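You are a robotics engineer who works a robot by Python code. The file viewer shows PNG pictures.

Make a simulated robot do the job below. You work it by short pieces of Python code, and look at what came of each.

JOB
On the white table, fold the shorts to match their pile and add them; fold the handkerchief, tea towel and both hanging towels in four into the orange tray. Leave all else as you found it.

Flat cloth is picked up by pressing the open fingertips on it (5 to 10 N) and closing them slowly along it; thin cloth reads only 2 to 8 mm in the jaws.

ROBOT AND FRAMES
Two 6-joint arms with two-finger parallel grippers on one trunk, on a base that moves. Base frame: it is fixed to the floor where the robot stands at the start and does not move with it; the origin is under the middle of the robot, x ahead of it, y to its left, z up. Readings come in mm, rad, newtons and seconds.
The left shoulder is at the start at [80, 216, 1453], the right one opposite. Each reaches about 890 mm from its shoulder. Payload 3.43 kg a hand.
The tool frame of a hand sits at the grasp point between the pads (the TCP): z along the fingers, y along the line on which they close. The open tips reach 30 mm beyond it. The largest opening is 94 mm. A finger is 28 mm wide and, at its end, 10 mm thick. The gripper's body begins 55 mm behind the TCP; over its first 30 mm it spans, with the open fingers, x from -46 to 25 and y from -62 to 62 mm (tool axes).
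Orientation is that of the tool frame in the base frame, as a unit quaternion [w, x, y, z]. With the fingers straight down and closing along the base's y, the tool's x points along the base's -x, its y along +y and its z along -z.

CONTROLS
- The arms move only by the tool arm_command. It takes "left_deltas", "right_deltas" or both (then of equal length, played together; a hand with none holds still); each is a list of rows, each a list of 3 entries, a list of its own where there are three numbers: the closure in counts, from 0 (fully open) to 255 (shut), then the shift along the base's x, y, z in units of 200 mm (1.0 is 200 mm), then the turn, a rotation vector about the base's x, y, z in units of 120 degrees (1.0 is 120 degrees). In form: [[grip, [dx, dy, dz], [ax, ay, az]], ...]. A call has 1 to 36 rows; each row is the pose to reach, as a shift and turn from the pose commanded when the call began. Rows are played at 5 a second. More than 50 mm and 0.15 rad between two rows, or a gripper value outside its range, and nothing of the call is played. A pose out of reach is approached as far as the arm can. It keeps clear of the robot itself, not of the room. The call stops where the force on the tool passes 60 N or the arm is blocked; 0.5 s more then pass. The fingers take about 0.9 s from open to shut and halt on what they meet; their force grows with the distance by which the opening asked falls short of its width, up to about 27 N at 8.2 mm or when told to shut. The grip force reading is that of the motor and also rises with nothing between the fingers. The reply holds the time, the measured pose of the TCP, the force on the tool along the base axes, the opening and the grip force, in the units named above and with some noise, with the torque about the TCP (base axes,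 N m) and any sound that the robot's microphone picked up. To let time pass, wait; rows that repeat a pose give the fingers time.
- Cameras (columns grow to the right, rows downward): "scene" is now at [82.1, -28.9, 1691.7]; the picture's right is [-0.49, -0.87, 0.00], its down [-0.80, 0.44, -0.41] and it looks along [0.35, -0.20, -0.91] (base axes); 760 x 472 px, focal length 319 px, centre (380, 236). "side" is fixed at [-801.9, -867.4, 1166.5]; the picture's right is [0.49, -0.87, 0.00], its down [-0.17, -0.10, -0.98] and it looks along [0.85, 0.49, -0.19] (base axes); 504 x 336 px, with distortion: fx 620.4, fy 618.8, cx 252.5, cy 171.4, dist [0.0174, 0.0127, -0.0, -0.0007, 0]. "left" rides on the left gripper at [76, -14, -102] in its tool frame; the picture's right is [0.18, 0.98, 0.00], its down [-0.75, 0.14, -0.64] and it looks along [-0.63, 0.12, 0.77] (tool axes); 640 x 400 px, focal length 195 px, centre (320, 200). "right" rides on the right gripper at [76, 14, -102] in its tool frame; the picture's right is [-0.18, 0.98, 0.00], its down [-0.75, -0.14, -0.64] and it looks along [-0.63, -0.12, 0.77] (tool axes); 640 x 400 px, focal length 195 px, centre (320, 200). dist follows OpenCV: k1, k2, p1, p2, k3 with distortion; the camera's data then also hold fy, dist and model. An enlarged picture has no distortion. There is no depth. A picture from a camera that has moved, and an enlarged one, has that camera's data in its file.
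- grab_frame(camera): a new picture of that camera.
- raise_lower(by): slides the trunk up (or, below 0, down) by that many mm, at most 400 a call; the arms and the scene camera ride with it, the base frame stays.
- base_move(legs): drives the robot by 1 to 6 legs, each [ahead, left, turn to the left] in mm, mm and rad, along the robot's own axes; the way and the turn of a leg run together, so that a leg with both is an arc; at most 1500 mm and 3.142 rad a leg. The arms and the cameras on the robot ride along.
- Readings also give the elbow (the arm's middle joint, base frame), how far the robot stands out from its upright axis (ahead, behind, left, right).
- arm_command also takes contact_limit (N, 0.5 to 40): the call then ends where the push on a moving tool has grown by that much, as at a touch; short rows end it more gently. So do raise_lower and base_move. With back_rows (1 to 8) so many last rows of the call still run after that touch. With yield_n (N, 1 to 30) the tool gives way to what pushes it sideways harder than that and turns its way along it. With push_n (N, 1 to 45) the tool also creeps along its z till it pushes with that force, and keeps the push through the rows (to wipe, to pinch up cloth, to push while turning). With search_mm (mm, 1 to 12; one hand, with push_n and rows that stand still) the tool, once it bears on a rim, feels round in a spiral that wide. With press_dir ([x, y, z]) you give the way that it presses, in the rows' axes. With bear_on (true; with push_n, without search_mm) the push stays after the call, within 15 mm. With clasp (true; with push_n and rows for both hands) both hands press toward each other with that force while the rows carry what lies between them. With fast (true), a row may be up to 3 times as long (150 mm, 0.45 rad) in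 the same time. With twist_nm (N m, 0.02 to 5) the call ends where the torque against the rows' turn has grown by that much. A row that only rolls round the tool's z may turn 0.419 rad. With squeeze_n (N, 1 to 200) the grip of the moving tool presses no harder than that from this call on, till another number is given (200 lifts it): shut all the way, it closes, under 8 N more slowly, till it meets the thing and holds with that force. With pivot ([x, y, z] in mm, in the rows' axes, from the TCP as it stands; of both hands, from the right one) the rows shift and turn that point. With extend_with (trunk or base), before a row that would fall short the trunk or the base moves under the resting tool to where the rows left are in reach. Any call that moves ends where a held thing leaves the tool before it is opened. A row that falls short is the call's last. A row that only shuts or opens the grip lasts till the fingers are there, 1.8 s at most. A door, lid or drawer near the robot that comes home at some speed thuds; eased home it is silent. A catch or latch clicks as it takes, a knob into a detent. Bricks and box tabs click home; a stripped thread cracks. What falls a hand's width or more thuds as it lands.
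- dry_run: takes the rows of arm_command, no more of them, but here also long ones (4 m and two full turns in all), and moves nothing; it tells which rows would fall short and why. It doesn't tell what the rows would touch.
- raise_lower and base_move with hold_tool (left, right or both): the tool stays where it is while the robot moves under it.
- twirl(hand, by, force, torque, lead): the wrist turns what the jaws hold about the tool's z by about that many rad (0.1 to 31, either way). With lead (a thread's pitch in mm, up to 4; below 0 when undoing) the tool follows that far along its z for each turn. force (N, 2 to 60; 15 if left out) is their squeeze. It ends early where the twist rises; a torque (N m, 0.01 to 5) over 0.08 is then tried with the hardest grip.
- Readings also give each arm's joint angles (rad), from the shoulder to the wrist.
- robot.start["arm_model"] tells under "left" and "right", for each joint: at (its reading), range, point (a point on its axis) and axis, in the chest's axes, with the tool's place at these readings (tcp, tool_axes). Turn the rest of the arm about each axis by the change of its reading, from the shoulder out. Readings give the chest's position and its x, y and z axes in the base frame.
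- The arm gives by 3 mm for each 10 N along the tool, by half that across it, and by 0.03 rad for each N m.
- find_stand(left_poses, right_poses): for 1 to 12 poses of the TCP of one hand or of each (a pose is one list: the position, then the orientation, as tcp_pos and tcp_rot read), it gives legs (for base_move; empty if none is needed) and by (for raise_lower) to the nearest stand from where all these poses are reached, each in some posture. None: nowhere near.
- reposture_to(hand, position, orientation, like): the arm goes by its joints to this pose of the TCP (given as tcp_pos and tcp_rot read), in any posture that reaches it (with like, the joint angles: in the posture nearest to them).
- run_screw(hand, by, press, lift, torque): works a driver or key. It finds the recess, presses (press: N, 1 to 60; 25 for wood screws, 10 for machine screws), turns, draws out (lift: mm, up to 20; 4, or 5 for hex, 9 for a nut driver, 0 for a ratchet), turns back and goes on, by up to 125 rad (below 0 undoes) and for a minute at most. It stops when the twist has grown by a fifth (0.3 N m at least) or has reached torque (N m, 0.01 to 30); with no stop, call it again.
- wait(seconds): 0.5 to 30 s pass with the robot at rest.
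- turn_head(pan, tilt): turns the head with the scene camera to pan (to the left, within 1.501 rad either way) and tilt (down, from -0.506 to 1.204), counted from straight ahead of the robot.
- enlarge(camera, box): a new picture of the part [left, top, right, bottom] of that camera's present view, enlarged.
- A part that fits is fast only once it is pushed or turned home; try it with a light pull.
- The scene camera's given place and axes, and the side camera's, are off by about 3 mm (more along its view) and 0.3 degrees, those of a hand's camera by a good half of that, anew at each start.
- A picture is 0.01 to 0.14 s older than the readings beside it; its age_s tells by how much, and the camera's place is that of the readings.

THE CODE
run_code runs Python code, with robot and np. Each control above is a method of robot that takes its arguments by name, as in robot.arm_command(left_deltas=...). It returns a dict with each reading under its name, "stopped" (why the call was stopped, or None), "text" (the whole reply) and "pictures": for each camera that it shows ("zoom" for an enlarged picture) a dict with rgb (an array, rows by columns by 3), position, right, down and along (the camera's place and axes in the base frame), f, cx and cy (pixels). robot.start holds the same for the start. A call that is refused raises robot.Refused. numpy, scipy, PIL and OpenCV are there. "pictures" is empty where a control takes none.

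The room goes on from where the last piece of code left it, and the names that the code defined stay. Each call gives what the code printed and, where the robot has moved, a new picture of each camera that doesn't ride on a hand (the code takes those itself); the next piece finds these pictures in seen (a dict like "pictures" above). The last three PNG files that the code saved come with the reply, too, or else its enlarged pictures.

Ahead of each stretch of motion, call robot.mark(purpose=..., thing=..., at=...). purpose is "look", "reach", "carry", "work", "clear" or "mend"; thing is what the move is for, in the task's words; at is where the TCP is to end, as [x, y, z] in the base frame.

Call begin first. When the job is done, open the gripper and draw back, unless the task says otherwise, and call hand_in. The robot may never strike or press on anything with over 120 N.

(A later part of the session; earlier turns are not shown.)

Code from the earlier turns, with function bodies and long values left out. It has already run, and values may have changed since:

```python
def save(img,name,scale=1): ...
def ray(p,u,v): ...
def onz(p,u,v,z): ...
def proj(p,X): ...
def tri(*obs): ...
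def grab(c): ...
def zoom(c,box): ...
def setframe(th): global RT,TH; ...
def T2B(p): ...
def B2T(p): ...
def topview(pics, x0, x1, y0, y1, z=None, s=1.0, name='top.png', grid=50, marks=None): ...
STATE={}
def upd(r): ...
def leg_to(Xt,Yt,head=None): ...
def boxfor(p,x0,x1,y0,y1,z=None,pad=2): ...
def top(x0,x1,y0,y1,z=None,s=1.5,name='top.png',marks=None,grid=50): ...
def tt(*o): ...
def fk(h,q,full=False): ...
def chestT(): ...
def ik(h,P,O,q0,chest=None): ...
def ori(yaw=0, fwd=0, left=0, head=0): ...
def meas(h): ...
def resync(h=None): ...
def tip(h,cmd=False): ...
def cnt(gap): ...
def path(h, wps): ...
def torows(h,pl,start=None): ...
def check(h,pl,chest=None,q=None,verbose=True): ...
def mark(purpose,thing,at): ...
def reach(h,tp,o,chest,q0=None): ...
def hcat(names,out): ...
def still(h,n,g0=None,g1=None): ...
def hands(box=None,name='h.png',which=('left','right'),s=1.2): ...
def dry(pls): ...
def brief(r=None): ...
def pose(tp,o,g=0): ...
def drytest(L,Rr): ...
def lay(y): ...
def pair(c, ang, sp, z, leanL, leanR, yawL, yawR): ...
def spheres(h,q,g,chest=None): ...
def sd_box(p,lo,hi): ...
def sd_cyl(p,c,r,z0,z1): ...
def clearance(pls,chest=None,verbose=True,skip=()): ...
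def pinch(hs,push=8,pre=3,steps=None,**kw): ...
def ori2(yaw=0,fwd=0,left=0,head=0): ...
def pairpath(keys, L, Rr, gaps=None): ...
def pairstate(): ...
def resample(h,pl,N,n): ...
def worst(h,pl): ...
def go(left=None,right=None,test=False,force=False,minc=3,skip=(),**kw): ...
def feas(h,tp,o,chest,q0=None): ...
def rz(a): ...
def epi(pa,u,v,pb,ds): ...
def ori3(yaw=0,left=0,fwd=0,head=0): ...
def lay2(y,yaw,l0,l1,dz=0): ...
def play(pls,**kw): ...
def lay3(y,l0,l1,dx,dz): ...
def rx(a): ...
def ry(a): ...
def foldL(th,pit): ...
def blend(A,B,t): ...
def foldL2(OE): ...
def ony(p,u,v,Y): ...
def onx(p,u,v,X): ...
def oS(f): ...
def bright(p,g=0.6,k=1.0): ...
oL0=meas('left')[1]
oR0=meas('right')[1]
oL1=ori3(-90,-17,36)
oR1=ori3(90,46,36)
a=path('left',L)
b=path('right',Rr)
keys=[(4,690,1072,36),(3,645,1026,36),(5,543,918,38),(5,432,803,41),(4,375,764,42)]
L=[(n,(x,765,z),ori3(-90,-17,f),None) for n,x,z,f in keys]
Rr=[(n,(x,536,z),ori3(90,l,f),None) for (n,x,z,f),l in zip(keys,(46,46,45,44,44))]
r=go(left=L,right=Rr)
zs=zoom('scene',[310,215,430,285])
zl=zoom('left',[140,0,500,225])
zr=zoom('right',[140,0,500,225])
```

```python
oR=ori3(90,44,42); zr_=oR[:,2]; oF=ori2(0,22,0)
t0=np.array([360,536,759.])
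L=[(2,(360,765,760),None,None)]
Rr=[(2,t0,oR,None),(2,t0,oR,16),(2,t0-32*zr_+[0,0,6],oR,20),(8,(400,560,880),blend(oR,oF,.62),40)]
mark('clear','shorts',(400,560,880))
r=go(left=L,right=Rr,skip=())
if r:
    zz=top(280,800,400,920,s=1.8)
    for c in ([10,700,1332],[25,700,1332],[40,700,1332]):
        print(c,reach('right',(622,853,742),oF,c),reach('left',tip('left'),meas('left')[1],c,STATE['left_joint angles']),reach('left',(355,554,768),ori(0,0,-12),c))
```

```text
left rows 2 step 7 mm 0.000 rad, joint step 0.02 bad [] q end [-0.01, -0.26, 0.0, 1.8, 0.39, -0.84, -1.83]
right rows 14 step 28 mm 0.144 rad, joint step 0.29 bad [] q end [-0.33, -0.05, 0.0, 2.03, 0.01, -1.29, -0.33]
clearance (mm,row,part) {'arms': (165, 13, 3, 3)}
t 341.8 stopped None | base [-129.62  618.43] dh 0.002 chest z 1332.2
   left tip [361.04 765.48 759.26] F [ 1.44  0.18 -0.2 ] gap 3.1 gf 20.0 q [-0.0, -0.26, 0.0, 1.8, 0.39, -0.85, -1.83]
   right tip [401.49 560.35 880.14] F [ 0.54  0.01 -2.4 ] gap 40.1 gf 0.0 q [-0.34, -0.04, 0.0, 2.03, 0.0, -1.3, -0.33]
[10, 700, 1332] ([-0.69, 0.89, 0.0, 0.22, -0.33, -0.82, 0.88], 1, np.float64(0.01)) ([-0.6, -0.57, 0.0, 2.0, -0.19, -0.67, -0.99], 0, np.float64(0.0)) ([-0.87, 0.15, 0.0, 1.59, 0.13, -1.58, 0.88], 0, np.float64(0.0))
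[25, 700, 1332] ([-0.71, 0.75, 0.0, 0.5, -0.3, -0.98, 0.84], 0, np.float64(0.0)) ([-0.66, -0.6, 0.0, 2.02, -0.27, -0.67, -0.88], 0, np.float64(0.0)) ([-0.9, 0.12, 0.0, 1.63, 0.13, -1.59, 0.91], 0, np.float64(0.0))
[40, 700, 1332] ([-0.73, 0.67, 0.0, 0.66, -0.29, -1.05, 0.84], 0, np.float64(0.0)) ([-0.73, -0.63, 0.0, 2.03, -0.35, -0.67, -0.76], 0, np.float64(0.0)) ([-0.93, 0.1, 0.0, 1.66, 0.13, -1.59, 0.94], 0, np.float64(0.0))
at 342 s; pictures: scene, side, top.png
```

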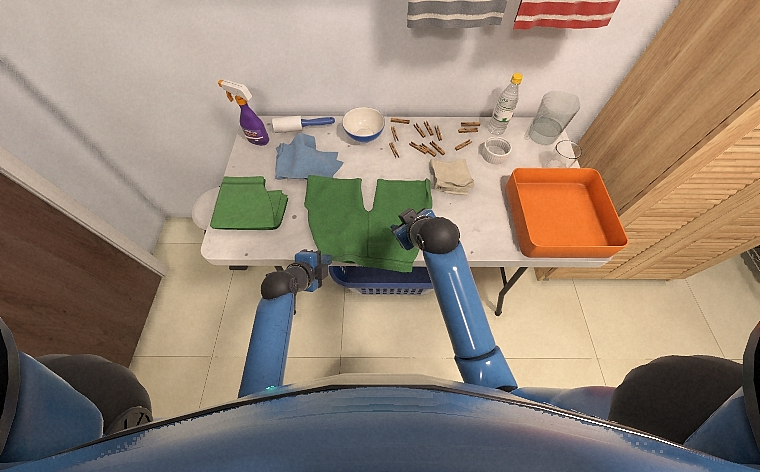

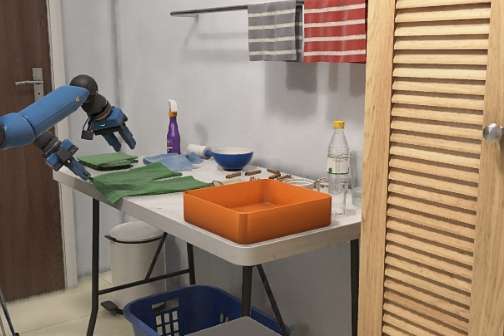

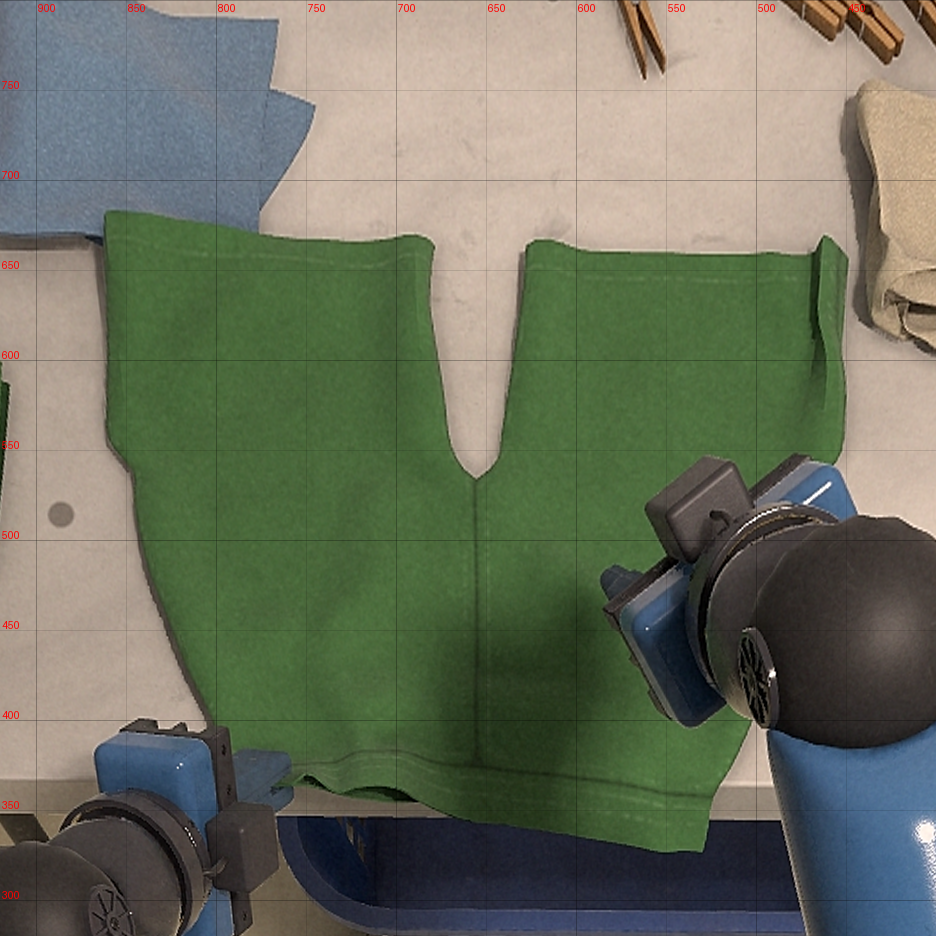

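```python
def emul(c,L,Rr):
    d=chestT()-np.array(c,float)
    f=lambda K:[(np.array(p,float)+d,o) for p,o in K] if K else None
    L2,R2=f(L),f(Rr)
    return drytest(L2,R2)
KL=[((361,765,759),ori3(-90,-17,42)),((361,742,815),ori3(-135,-15,50)),((360,668,850),ori3(-180,-8,55)),((359,592,822),ori3(-225,0,48)),((358,553,772),ori3(-262,4,42))]
KR=[((622,853,742),ori2(0,24,0)),((620,803,838),ori2(0,20,10)),((620,675,892),ori2(0,16,20)),((621,558,842),ori2(0,14,32)),((622,496,772),ori2(0,12,40))]
for c in ([35,700,1332],[0,680,1290],[-40,680,1240],[-70,690,1200],[-40,650,1200],[-60,660,1160]):
    print(c)
    q=STATE['left_joint angles']; out=[]
    for p,o in KL:
        q,ep,er=ik('left',np.array(p,float)-30*o[:,2],o,np.array(q),c); out.append((round(ep),round(er,2),round(q[6],2)))
    print('  L',out, np.round(q,2)); print('  R',[reach('right',p,o,c)[1:] for p,o in KR])
    print('  ',emul(c,KL,KR)[:400])
```

```text
[35, 700, 1332]
  L [(0, np.float64(0.0), np.float64(-0.8)), (0, np.float64(0.0), np.float64(-1.2)), (0, np.float64(0.0), np.float64(-1.82)), (0, np.float64(0.0), np.float64(-2.61)), (4, np.float64(0.16), np.float64(-2.98))] [-1.39  0.1   0.    1.44 -0.82 -1.51 -2.98]
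  R [(0, np.float64(0.0)), (0, np.float64(0.0)), (0, np.float64(0.0)), (0, np.float64(0.0)), (0, np.float64(0.0))]
   left hand would fall short: row 3, 4, 5 (row 3: the arm would meet the robot's body; short by 67.0 mm and 0.646 rad; no clear posture reaches the last pose from here; it does with the base -141.0 mm ahead and -141.0 to the left; with extend_with the robot looks for a place from which the rows are in reach)
[0, 680, 1290]
  L [(0, np.float64(0.0), np.float64(-1.24)), (0, np.float64(0.0), np.float64(-1.62)), (0, np.float64(0.0), np.float64(-2.05)), (0, np.float64(0.0), np.float64(-2.79)), (7, np.float64(0.3), np.float64(-2.98))] [-1.32  0.06  0.    1.58 -0.89 -1.51 -2.98]
  R [(0, np.float64(0.0)), (0, np.float64(0.0)), (0, np.float64(0.0)), (0, np.float64(0.0)), (0, np.float64(0.0))]
   left hand would fall short: row 3, 4, 5 (row 3: the arm would meet the robot's body; short by 13.0 mm and 0.122 rad; no clear posture reaches the last pose from here; it does with the base -71.0 mm ahead and -71.0 to the left and the trunk moved by 150.0; with extend_with the robot looks for a place from which the rows are in reach)
[-40, 680, 1240]
  L [(0, np.float64(0.0), np.float64(-1.35)), (0, np.float64(0.0), np.float64(-1.88)), (0, np.float64(0.0), np.float64(-2.29)), (0, np.float64(0.0), np.float64(-2.97)), (11, np.float64(0.44), np.float64(-2.98))] [-1.24  0.1   0.    1.64 -0.95 -1.51 -2.98]
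  R [(0, np.float64(0.0)), (0, np.float64(0.0)), (0, np.float64(0.0)), (0, np.float64(0.0)), (0, np.float64(0.0))]
   left hand would fall short: row 4, 5 (row 4: the arm would meet the robot's body; short by 42.0 mm and 0.419 rad; no clear posture reaches the last pose from here; it does with the base -100.0 mm ahead and 0.0 to the left and the trunk moved by 150.0; with extend_with the robot looks for a place from which the rows are in reach)
[-70, 690, 1200]
  L [(0, np.float64(0.0), np.float64(-1.34)), (0, np.float64(0.0), np.float64(-1.96)), (0, np.float64(0.0), np.float64(-2.44)), (2, np.float64(0.09), np.float64(-2.98)), (13, np.float64(0.53), np.float64(-2.98))] [-1.2   0.17  0.    1.64 -0.99 -1.52 -2.98]
  R [(0, np.float64(0.0)), (0, np.float64(0.0)), (0, np.float64(0.0)), (0, np.float64(0.0)), (0, np.float64(0.0))]
   left hand would fall short: row 4, 5 (row 4: the arm would meet the robot's body; short by 25.0 mm and 0.244 rad; no clear posture reaches the last pose from here; it does with the base -100.0 mm ahead and 0.0 to the left and the trunk moved by -150.0; with extend_with the robot looks for a place from which the rows are in reach)
[-40, 650, 1200]
  L [(0, np.float64(0.0), np.float64(-1.51)), (0, np.float64(0.0), np.float64(-2.07)), (0, np.float64(0.0), np.float64(-2.43)), (2, np.float64(0.09), np.float64(-2.98)), (13, np.float64(0.54), np.float64(-2.98))] [-1.24  0.01  0.    1.83 -0.99 -1.52 -2.98]
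  R [(1, np.float64(0.01)), (0, np.float64(0.0)), (0, np.float64(0.0)), (0, np.float64(0.0)), (0, np.float64(0.0))]
   left hand would fall short: row 4, 5 (row 4: the arm would meet the robot's body; short by 17.0 mm and 0.175 rad; no clear posture reaches the last pose from here; it does with the base -71.0 mm ahead and -71.0 to the left and the trunk moved by -150.0; with extend_with the robot looks for a place from which the rows are in reach)
[-60, 660, 1160]
  L [(0, np.float64(0.0), np.float64(-1.45)), (3, np.float64(0.01), np.float64(-2.07)), (0, np.float64(0.0), np.float64(-2.55)), (5, np.float64(0.18), np.float64(-2.98)), (16, np.float64(0.63), np.float64(-2.98))] [-1.21  0.07  0.    1.85 -1.02 -1.53 -2.98]
  R [(0, np.float64(0.0)), (0, np.float64(0.0)), (0, np.float64(0.0)), (0, np.float64(0.0)), (0, np.float64(0.0))]
   left hand would fall short: row 4, 5 (row 4: joint 6 at its end (1 is at the shoulder); short by 24.0 mm and 0.244 rad; no clear posture reaches the last pose from here; it does with the base -100.0 mm ahead and 0.0 to the left and the trunk moved by -150.0; with extend_with the robot looks for a place from which the rows are in reach)
at 342 s; pictures: scene, side
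```

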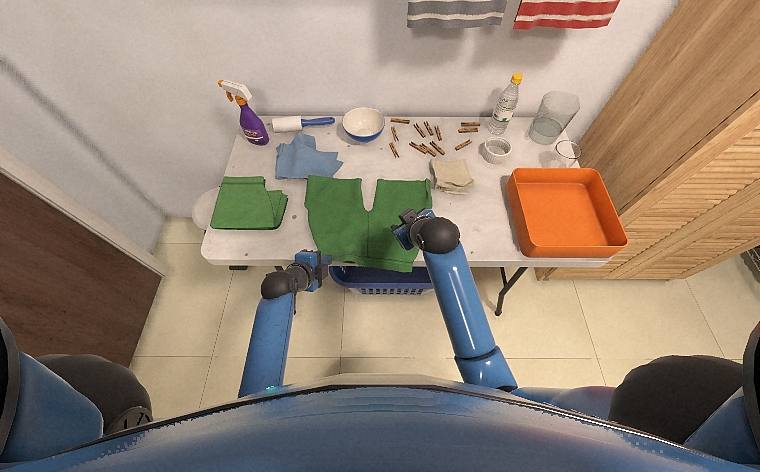

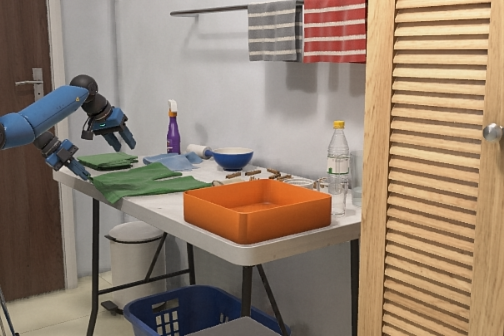

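```python
mark('reach','shorts',(566,642,880))
r=upd(robot.base_move(legs=[leg_to(35,700)],hold_tool='left')); resync(); brief(r)
zz=top(280,800,400,920,s=1.8)
```

```text
t 345.9 stopped None | base [ 34.52 700.5 ] dh -0.000 chest z 1332.2
   left tip [358.76 765.1  760.16] F [ 1.55 -0.32  0.3 ] gap 3.1 gf 20.0 q [-0.72, -0.63, 0.0, 2.03, -0.34, -0.67, -0.78]
   right tip [563.84 639.88 880.08] F [ 0.37 -0.6  -2.1 ] gap 40.1 gf 0.1 q [-0.33, -0.04, 0.0, 2.03, 0.0, -1.29, -0.33]
at 346 s; pictures: scene, side, top.png
```

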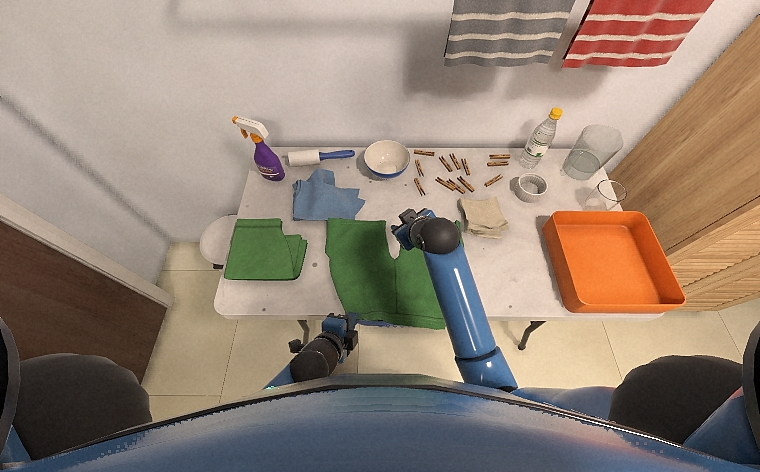

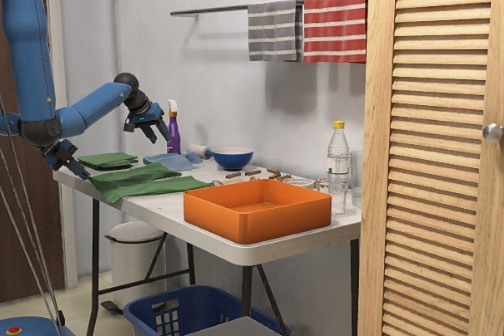

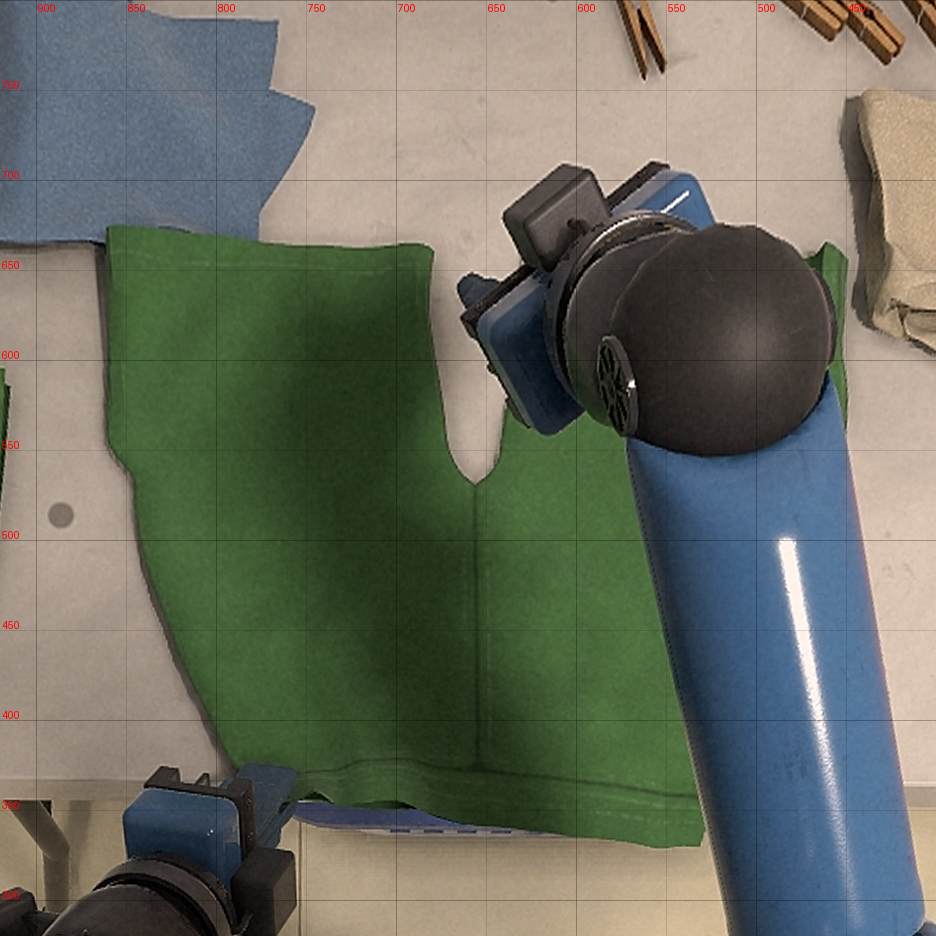

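```python
oL=meas('left')[1]; tL=tip('left'); zl_=oL[:,2]; oV=ori(0,0,0); oF=ori2(0,24,0)
L=[(2,tL,oL,16),(2,tL-32*zl_+[0,0,6],oL,20),(6,(352,790,812),blend(oL,oV,.55),36),(6,(381,788,765),oV,46)]
Rr=[(4,None,None,None),(7,(612,812,840),blend(meas('right')[1],oF,.8),46),(5,(621,852,768),oF,46)]
mark('reach','shorts',(381,788,745))
r=go(left=L,right=Rr)
if r:
    H=hands(box=[160,20,480,220],s=1.1)
```

```text
left rows 19 step 18 mm 0.140 rad, joint step 0.15 bad [] q end [-0.45, -0.16, 0.0, 1.95, -0.0, -1.78, 0.45]
right rows 19 step 31 mm 0.067 rad, joint step 0.12 bad [] q end [-0.73, 0.62, 0.0, 0.82, -0.3, -1.14, 0.81]
clearance (mm,row,part) {'arms': (-30, 18, 2, 1)}
DRY: left hand would fall short: row 17 (row 17: the arm would meet the other arm; short by 6.0 mm and 0.07 rad; another posture of the arm reaches the last pose; with extend_with the robot looks for a place from which the rows are in reach)
right hand would fall short: row 17 (row 17: the arm would meet the other arm; short by 8.0 mm and 0.017 rad; another posture of the arm reaches the last pose; with extend_with the robot looks for a place from which the rows are in reach)
NOT MOVED
at 346 s; pictures: scene, side
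```

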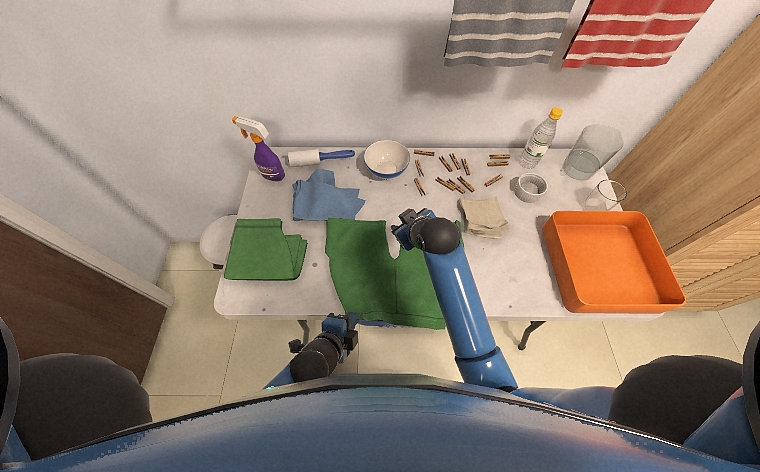

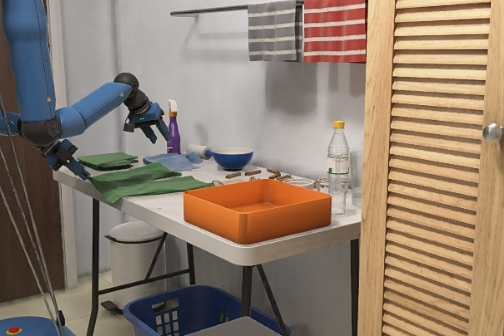

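```python
for fl,fr in ((20,20),(24,20),(20,18)):
    oV=ori(0,fl,0); oF=ori2(0,fr,0)
    L=[(2,tL,oL,16),(2,tL-32*zl_+[0,0,6],oL,20),(6,(352,790,805),blend(oL,oV,.55),36),(6,(386,788,748),oV,46),
       (4,(384,755,812),ori2(0,fl,-3),0),(4,(383,672,843),ori2(0,fl-6,-6),0),(4,(382,598,818),ori2(0,fl-12,-9),0),(4,(381,562,768),ori2(0,fl-14,-12),0)]
    Rr=[(4,None,None,None),(7,(612,812,840),blend(meas('right')[1],oF,.8),46),(5,(621,852,748),oF,46),
       (4,(620,803,838),ori2(0,fr-2,10),0),(4,(620,675,892),ori2(0,16,20),0),(4,(621,558,842),ori2(0,14,32),0),(4,(622,496,772),ori2(0,12,40),0)]
    print(fl,fr); go(left=L,right=Rr,test=True)
```

```text
20 20
left rows 35 step 23 mm 0.141 rad, joint step 0.17 bad [] q end [-0.9, 0.09, 0.0, 1.66, 0.05, -1.53, 0.91]
right rows 35 step 37 mm 0.076 rad, joint step 0.19 bad [] q end [0.29, 0.37, 0.0, 1.13, 0.73, -1.5, -0.27]
clearance (mm,row,part) {'arms': (41, 19, 2, 1), 'r:pile': (21, 16, 5)}
DRY: every row is in reach
24 20
left rows 34 step 23 mm 0.143 rad, joint step 0.17 bad [] q end [-0.93, 0.07, 0.0, 1.69, -0.02, -1.48, 0.95]
right rows 34 step 38 mm 0.078 rad, joint step 0.20 bad [] q end [0.29, 0.37, 0.0, 1.13, 0.73, -1.5, -0.27]
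clearance (mm,row,part) {'arms': (50, 18, 2, 1), 'r:pile': (19, 16, 5)}
DRY: every row is in reach
20 18
left rows 35 step 23 mm 0.141 rad, joint step 0.17 bad [] q end [-0.9, 0.09, 0.0, 1.66, 0.05, -1.53, 0.91]
right rows 35 step 37 mm 0.078 rad, joint step 0.20 bad [] q end [0.29, 0.37, 0.0, 1.13, 0.73, -1.5, -0.27]
clearance (mm,row,part) {'arms': (44, 19, 2, 1), 'r:pile': (21, 16, 5)}
DRY: every row is in reach
at 346 s; pictures: scene, side
```

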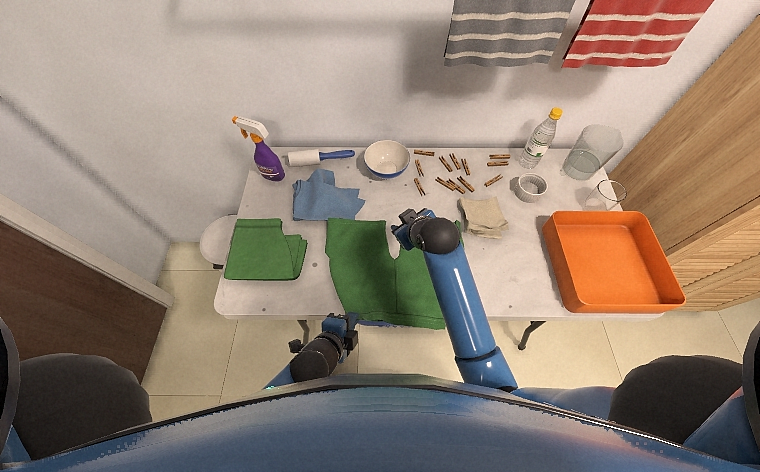

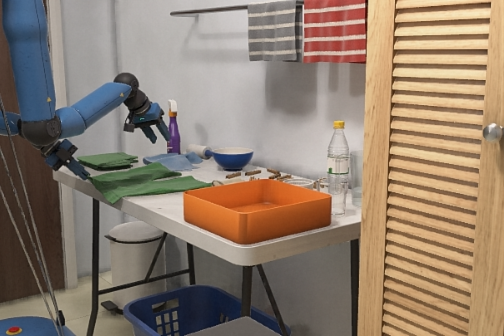

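```python
oV=ori(0,16,0); oF=ori2(0,19,0)
L=[(2,tL,oL,16),(2,tL-32*zl_+[0,0,6],oL,20),(6,(352,790,806),blend(oL,oV,.55),36),(6,(385,788,768),oV,46)]
Rr=[(4,None,None,None),(7,(612,812,840),blend(meas('right')[1],oF,.8),46),(5,(621,852,772),oF,46)]
mark('reach','shorts',(385,788,745))
r=go(left=L,right=Rr)
if r:
    H=hands(box=[160,20,480,220],s=1.1)
```

```text
left rows 18 step 19 mm 0.139 rad, joint step 0.16 bad [] q end [-0.55, -0.31, 0.0, 2.06, -0.15, -1.5, 0.55]
right rows 18 step 33 mm 0.075 rad, joint step 0.13 bad [] q end [-0.71, 0.68, 0.0, 0.76, -0.23, -1.19, 0.77]
clearance (mm,row,part) {'arms': (26, 17, 2, 1)}
t 350.4 stopped None | base [ 34.43 700.46] dh -0.000 chest z 1332.2
   left tip [385.02 788.55 767.87] F [-0.76  0.    2.8 ] gap 46.3 gf 0.0 q [-0.55, -0.32, 0.0, 2.06, -0.15, -1.5, 0.55]
   right tip [620.91 852.23 772.32] F [ 2.27 -0.22  0.6 ] gap 46.1 gf 0.2 q [-0.71, 0.68, 0.0, 0.76, -0.23, -1.19, 0.76]
at 350 s; pictures: scene, side, h.png
```

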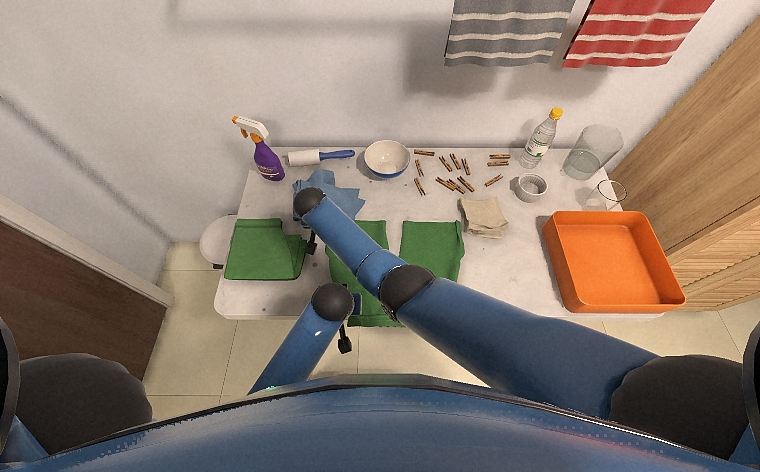

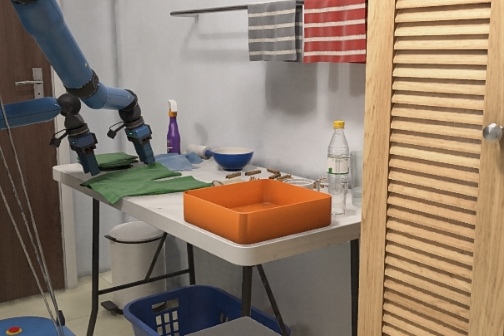

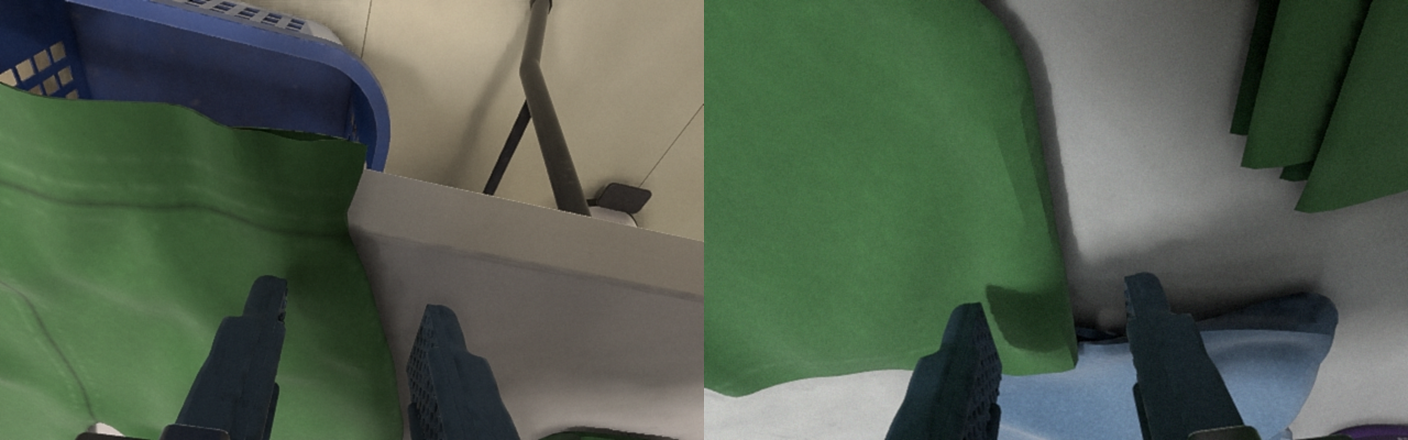

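```python
pl,pr=H['left'],H['right']
for u,v in ((366,145),(349,222),(372,290),(390,370),(403,432)):
    print('L',B2T(onz(pl,u/1.1,v/1.1,746)))
for u,v in ((1030,80),(1058,230),(1076,340)):
    print('R',B2T(onz(pr,(u-704)/1.1,v/1.1,750)))
```

```text
L [335.14 783.63 746.  ]
L [360.13 783.06 746.  ]
L [387.12 796.76 746.  ]
L [434.27 815.96 746.  ]
L [490.71 838.35 746.  ]
R [555.75 859.51 750.  ]
R [600.59 858.88 750.  ]
R [660.49 856.9  750.  ]
at 350 s; pictures: none, as the robot has not moved
```

```python
r=go(left=[(2,(386,788,750),None,None)],right=[(2,(621,851,751),None,None)])
r=pinch(['left','right'],push=8,press_dir=[0,0,-1])
mark('work','shorts',(382,562,768))
a,b=tip('left'),tip('right')
r=go(left=[(3,a+[0,-6,26],None,None)],right=[(3,b+[0,-7,30],None,None)])
H=hands(box=[160,20,480,220],s=1.1)
zz=top(280,800,400,920,s=1.5)
```

```text
left rows 2 step 9 mm 0.000 rad, joint step 0.03 bad [] q end [-0.56, -0.31, 0.0, 2.0, -0.15, -1.45, 0.56]
right rows 2 step 11 mm 0.000 rad, joint step 0.07 bad [] q end [-0.7, 0.71, 0.0, 0.63, -0.24, -1.1, 0.79]
clearance (mm,row,part) {'arms': (30, 0, 2, 1), 'r:pile': (22, 1, 5)}
t 351.3 stopped None | base [ 34.43 700.46] dh -0.000 chest z 1332.2
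   left tip [385.77 788.04 750.17] F [-0.09 -0.8   0.4 ] gap 46.3 gf 0.0 q [-0.55, -0.32, 0.0, 2.0, -0.15, -1.45, 0.56]
   right tip [621.14 851.62 751.03] F [-2.   -1.18  0.7 ] gap 46.1 gf 0.1 q [-0.71, 0.71, 0.0, 0.62, -0.24, -1.09, 0.78]
t 363.2 stopped None | base [ 34.43 700.46] dh -0.000 chest z 1332.2
   left tip [386.05 786.9  746.15] F [-1.47  0.13  7.1 ] gap 6.2 gf 7.6 q [-0.55, -0.32, 0.0, 1.99, -0.15, -1.42, 0.56]
   right tip [621.07 852.31 746.42] F [-2.1  -0.68  8.4 ] gap 2.9 gf 27.2 q [-0.71, 0.75, 0.0, 0.54, -0.25, -1.05, 0.8]
left rows 3 step 9 mm 0.000 rad, joint step 0.03 bad [] q end [-0.57, -0.3, 0.0, 2.06, -0.15, -1.51, 0.57]
right rows 3 step 10 mm 0.000 rad, joint step 0.11 bad [] q end [-0.7, 0.66, 0.0, 0.8, -0.22, -1.22, 0.74]
clearance (mm,row,part) {'arms': (22, 2, 2, 1)}
t 364.4 stopped None | base [ 34.43 700.46] dh -0.000 chest z 1332.2
   left tip [386.1  781.97 768.01] F [ 0.6   1.89 -1.9 ] gap 2.9 gf 26.6 q [-0.58, -0.31, 0.0, 2.05, -0.16, -1.5, 0.57]
   right tip [621.2  844.12 771.89] F [-1.13  0.6  -2.5 ] gap 2.6 gf 27.1 q [-0.7, 0.66, 0.0, 0.8, -0.22, -1.21, 0.74]
at 364 s; pictures: scene, side, h.png, top.png
```

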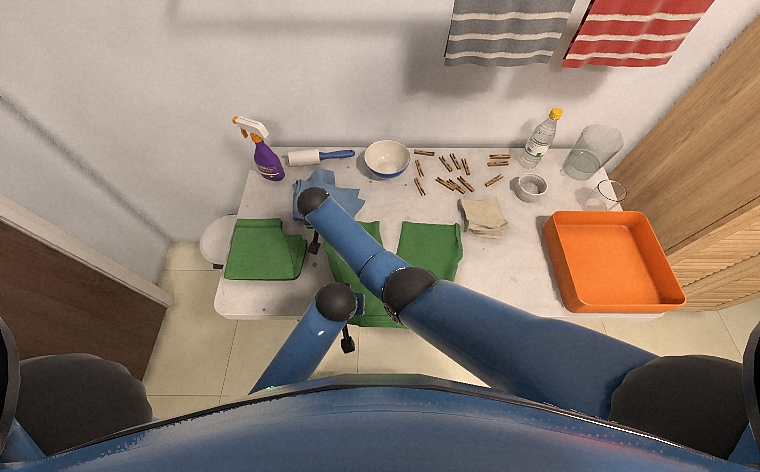

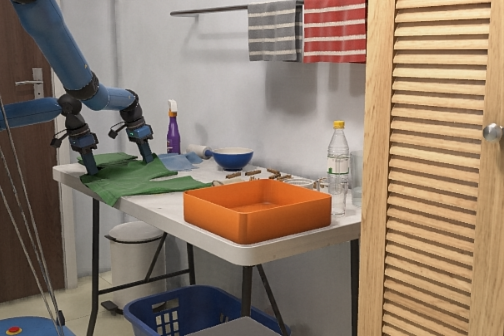

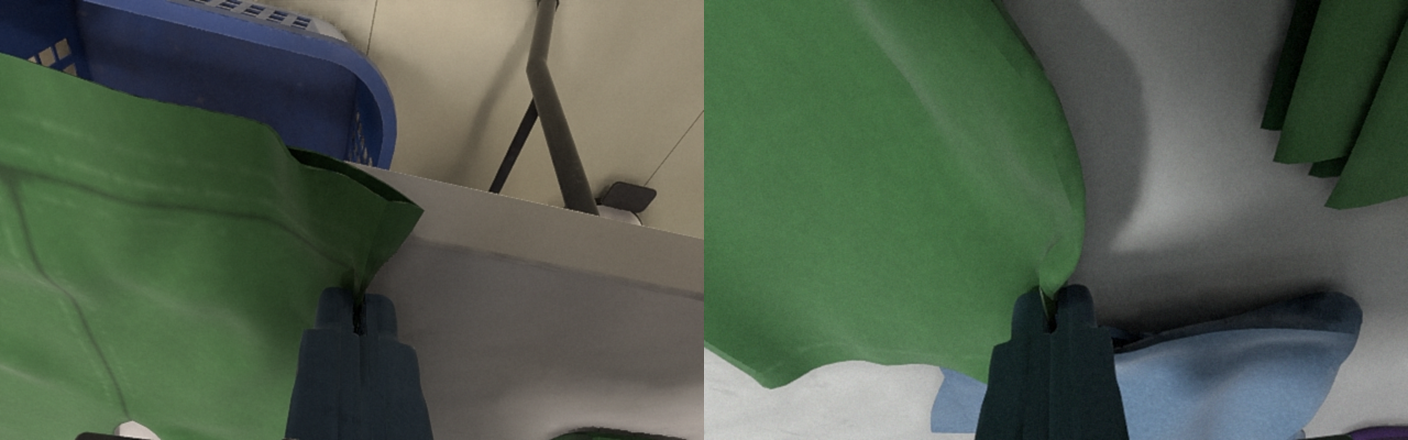

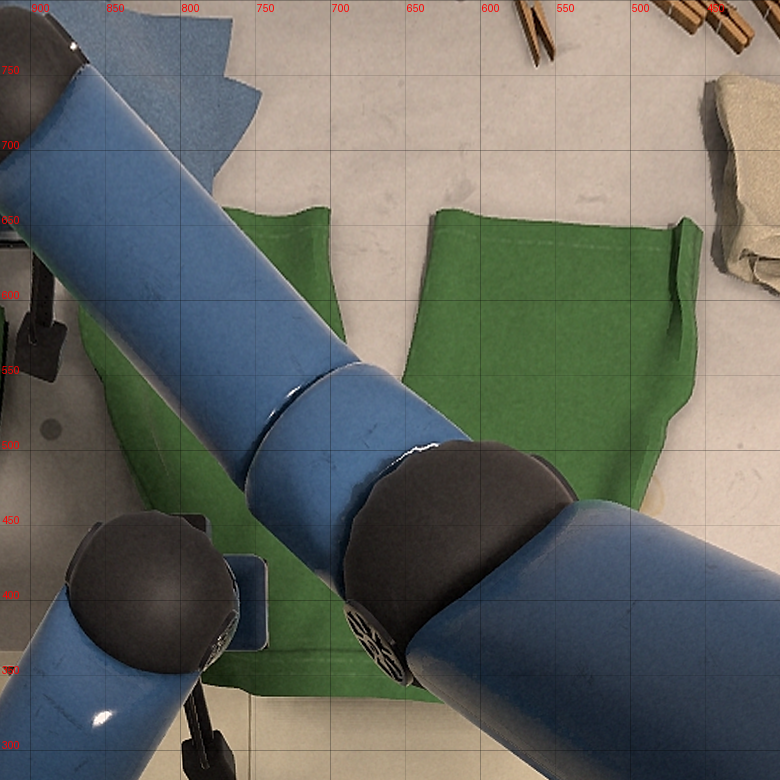

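```python
pl=H['left']
print(B2T(onz(pl,10/1.1,175/1.1,746)),B2T(onz(pl,128/1.1,422/1.1,746)),B2T(onz(pl,422/1.1,210/1.1,765)))
pl2=grab('left'); save(bright(pl2,.7),'l.png',1.8)
zd=zoom('side',[70,130,230,220]); save(bright(zd),'d.png',2)
```

```text
[367.45 669.34 746.  ] [525.13 666.86 746.  ] [340.5  793.97 765.  ]
at 364 s; pictures: l.png, d.png
```

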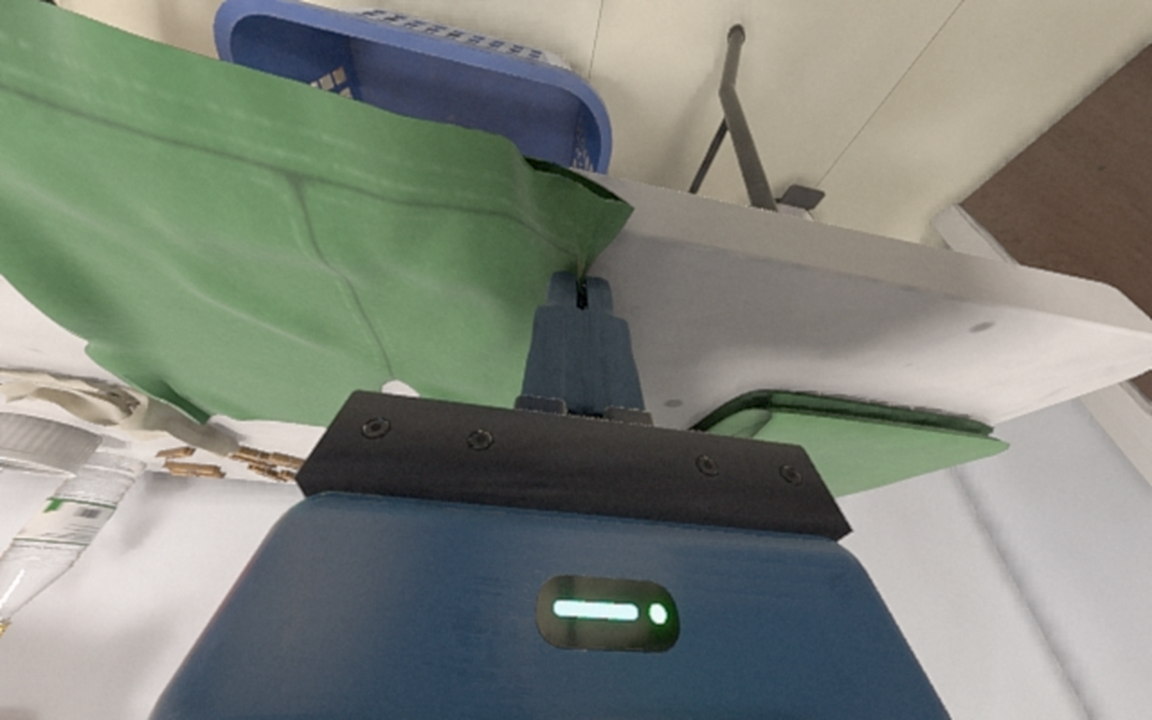

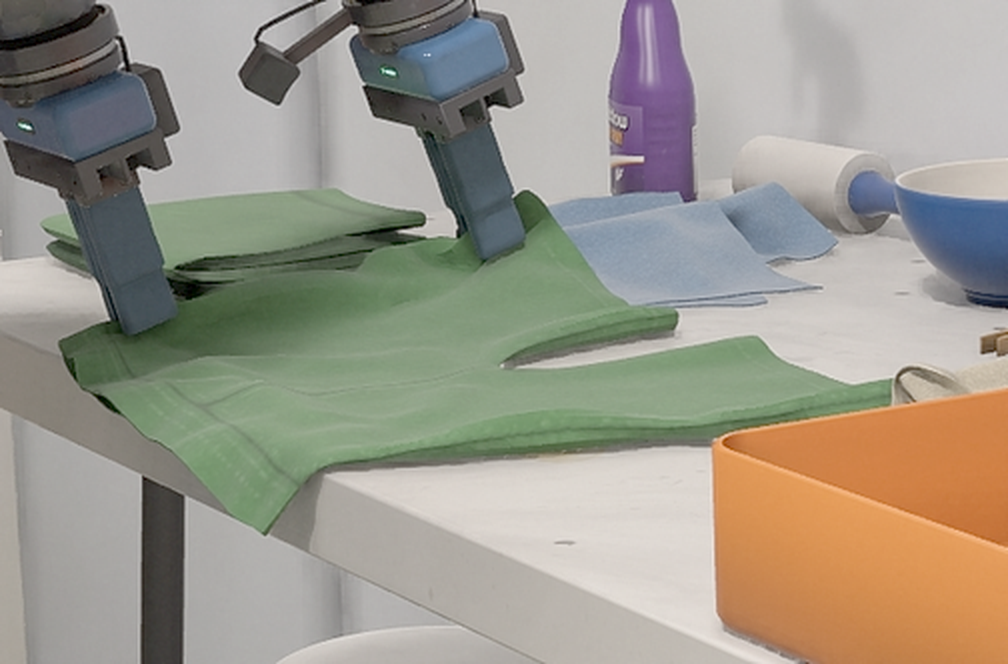

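```python
L=[(3,(386,752,815),ori2(0,16,-3),None),(4,(385,680,840),ori2(0,13,-5),None),(4,(385,608,816),ori2(0,9,-7),None),(4,(385,574,768),ori2(0,8,-8),None)]
Rr=[(3,(620,800,845),ori2(0,18,10),None),(4,(618,682,892),ori2(0,16,20),None),(4,(616,566,843),ori2(0,14,32),None),(4,(615,504,773),ori2(0,12,40),None)]
r=go(left=L,right=Rr)
if r:
    H=hands(box=[110,0,530,262],s=1.2)
    zd=zoom('side',[70,130,230,220]); save(bright(zd),'d.png',2)
    zz=top(280,720,400,800,s=2)
```

```text
left rows 15 step 21 mm 0.020 rad, joint step 0.06 bad [] q end [-0.92, 0.1, 0.0, 1.66, -0.03, -1.56, 0.92]
right rows 15 step 36 mm 0.060 rad, joint step 0.24 bad [] q end [0.28, 0.34, 0.0, 1.18, 0.72, -1.5, -0.25]
clearance (mm,row,part) {'arms': (24, 0, 2, 1)}
t 368.6 stopped None | base [ 34.43 700.46] dh -0.000 chest z 1332.2
   left tip [385.4  573.86 768.05] F [ 0.24 -2.07  1.8 ] gap 2.6 gf 27.1 q [-0.91, 0.1, 0.0, 1.66, -0.02, -1.57, 0.91]
   right tip [615.44 503.67 772.91] F [-0.59 -0.14 -0.3 ] gap 2.6 gf 26.2 q [0.27, 0.33, 0.0, 1.19, 0.72, -1.5, -0.24]
at 369 s; pictures: scene, side, h.png, d.png, top.png
```

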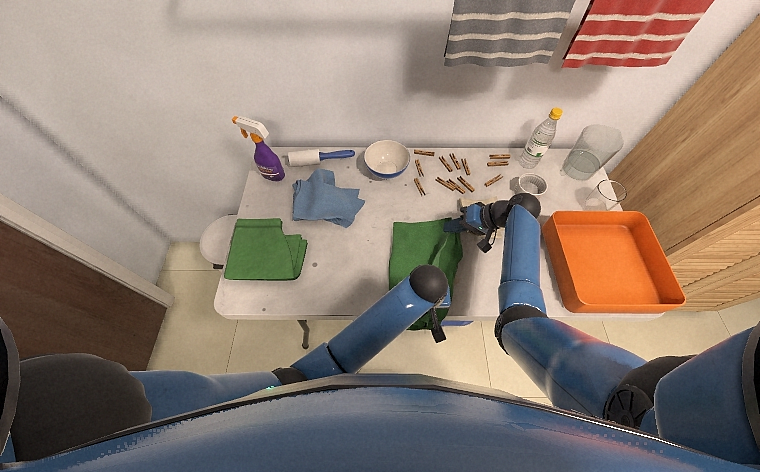

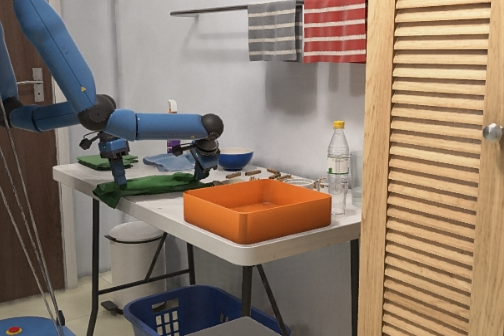

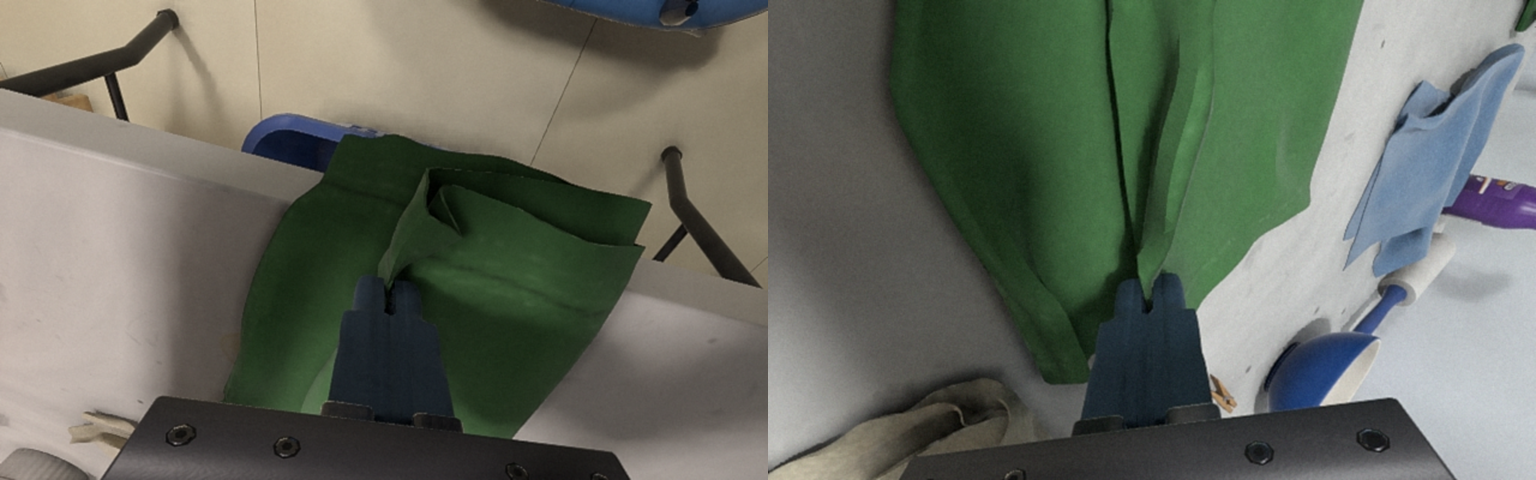

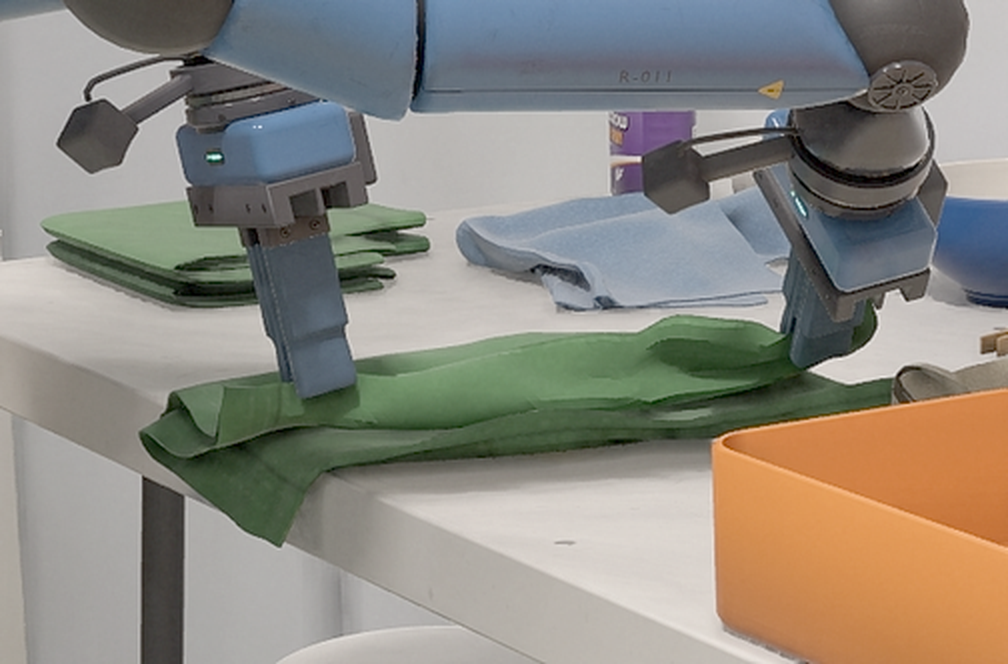

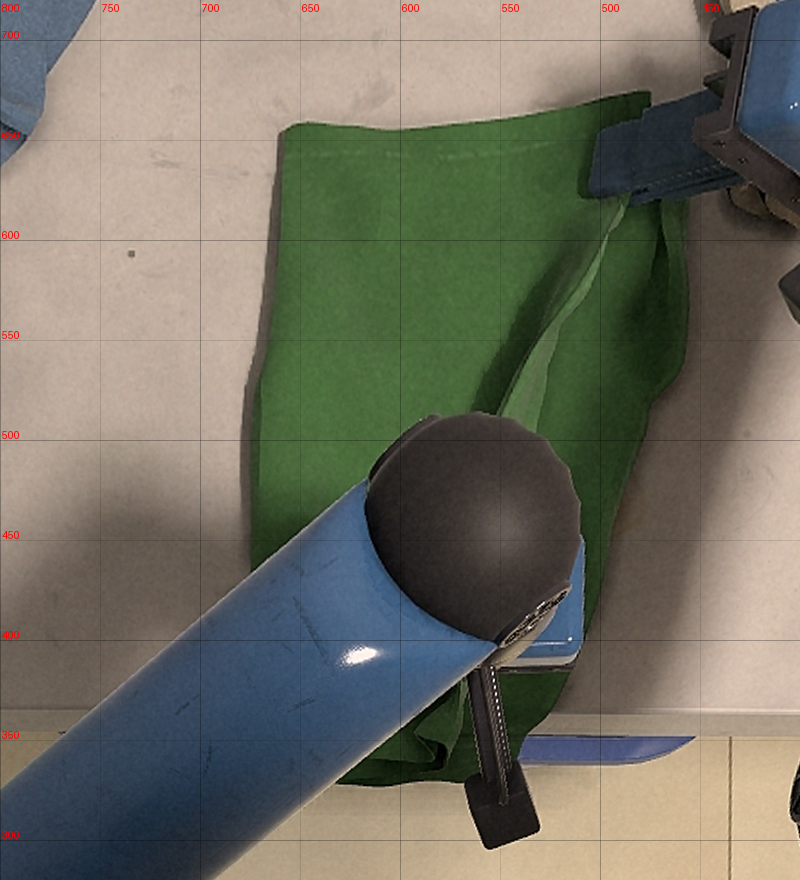

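```python
for ln,fw in ((20,4),(12,4),(5,4)):
    print(ln,fw); go(left=[(4,(384,557,764),ori2(0,fw,ln),None)],right=[(4,(614,482,766),ori2(0,10,50),None)],test=True)
```

```text
20 4
left rows 4 step 8 mm 0.123 rad, joint step 0.18 bad [] q end [-1.05, 0.45, 0.0, 1.13, -0.24, -1.83, 1.0]
right rows 4 step 7 mm 0.045 rad, joint step 0.09 bad [] q end [0.37, 0.45, 0.0, 0.89, 0.87, -1.54, -0.41]
clearance (mm,row,part) {'arms': (-1, 3, 2, 1)}
DRY: left hand would fall short: row 3, 4 (row 3: the arm would meet the robot's body; short by 7.0 mm and 0.105 rad; no clear posture reaches the last pose from here; it does with the base -71.0 mm ahead and -71.0 to the left; it does with the tool turned by [-0.244, 0.105, -0.017] rad about the base axes; with extend_with the robot looks for a place from which the rows are in reach)
12 4
left rows 4 step 7 mm 0.089 rad, joint step 0.11 bad [] q end [-1.01, 0.35, 0.0, 1.29, -0.17, -1.79, 0.98]
right rows 4 step 7 mm 0.045 rad, joint step 0.09 bad [] q end [0.37, 0.45, 0.0, 0.89, 0.87, -1.54, -0.41]
clearance (mm,row,part) {'arms': (18, 3, 2, 0)}
DRY: left hand would fall short: row 4 (row 4: the arm would meet the robot's body; short by 6.0 mm and 0.087 rad; no clear posture reaches the last pose from here; it does with the base -71.0 mm ahead and -71.0 to the left; it does with the tool turned by [-0.244, 0.105, -0.017] rad about the base axes; with extend_with the robot looks for a place from which the rows are in reach)
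5 4
left rows 4 step 6 mm 0.059 rad, joint step 0.07 bad [] q end [-0.98, 0.28, 0.0, 1.41, -0.11, -1.73, 0.96]
right rows 4 step 7 mm 0.045 rad, joint step 0.09 bad [] q end [0.37, 0.45, 0.0, 0.89, 0.87, -1.54, -0.41]
clearance (mm,row,part) {'arms': (40, 3, 2, 0)}
DRY: every row is in reach
at 369 s; pictures: scene, side
```

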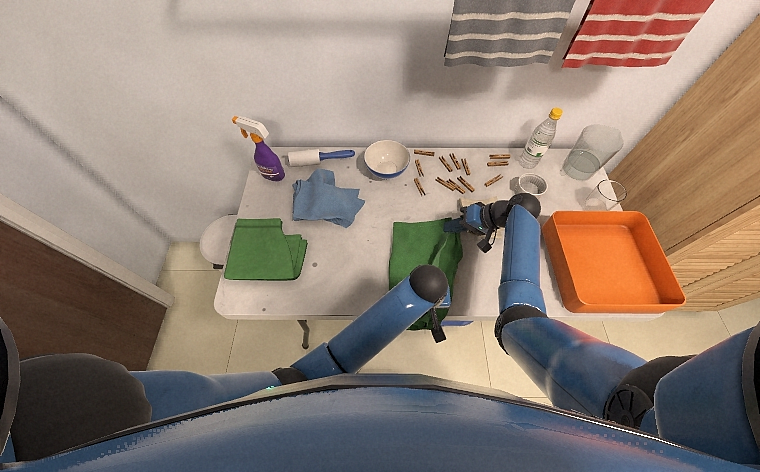

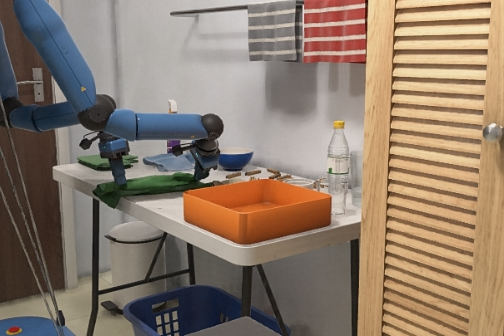

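```python
r=go(left=[(4,(384,558,764),ori2(0,3,2),None)],right=[(4,(615,483,766),ori2(0,10,50),None)])
if r:
    H=hands(box=[110,0,530,262],s=1.2)
    zd=zoom('side',[70,130,230,220]); save(bright(zd),'d.png',2)
    zz=top(280,720,400,800,s=2)
```

```text
left rows 4 step 5 mm 0.048 rad, joint step 0.06 bad [] q end [-0.96, 0.26, 0.0, 1.45, -0.06, -1.71, 0.95]
right rows 4 step 7 mm 0.045 rad, joint step 0.09 bad [] q end [0.37, 0.46, 0.0, 0.88, 0.87, -1.53, -0.41]
clearance (mm,row,part) {'arms': (53, 3, 2, 0)}
t 370.1 stopped None | base [ 34.43 700.46] dh -0.000 chest z 1332.2
   left tip [384.   557.56 764.16] F [0.64 0.28 1.5 ] gap 2.6 gf 27.2 q [-0.96, 0.26, 0.0, 1.46, -0.06, -1.71, 0.96]
   right tip [615.39 483.28 765.64] F [ 1.2   2.04 -1.3 ] gap 2.6 gf 26.6 q [0.37, 0.46, 0.0, 0.87, 0.87, -1.53, -0.42]
at 370 s; pictures: scene, side, h.png, d.png, top.png
```

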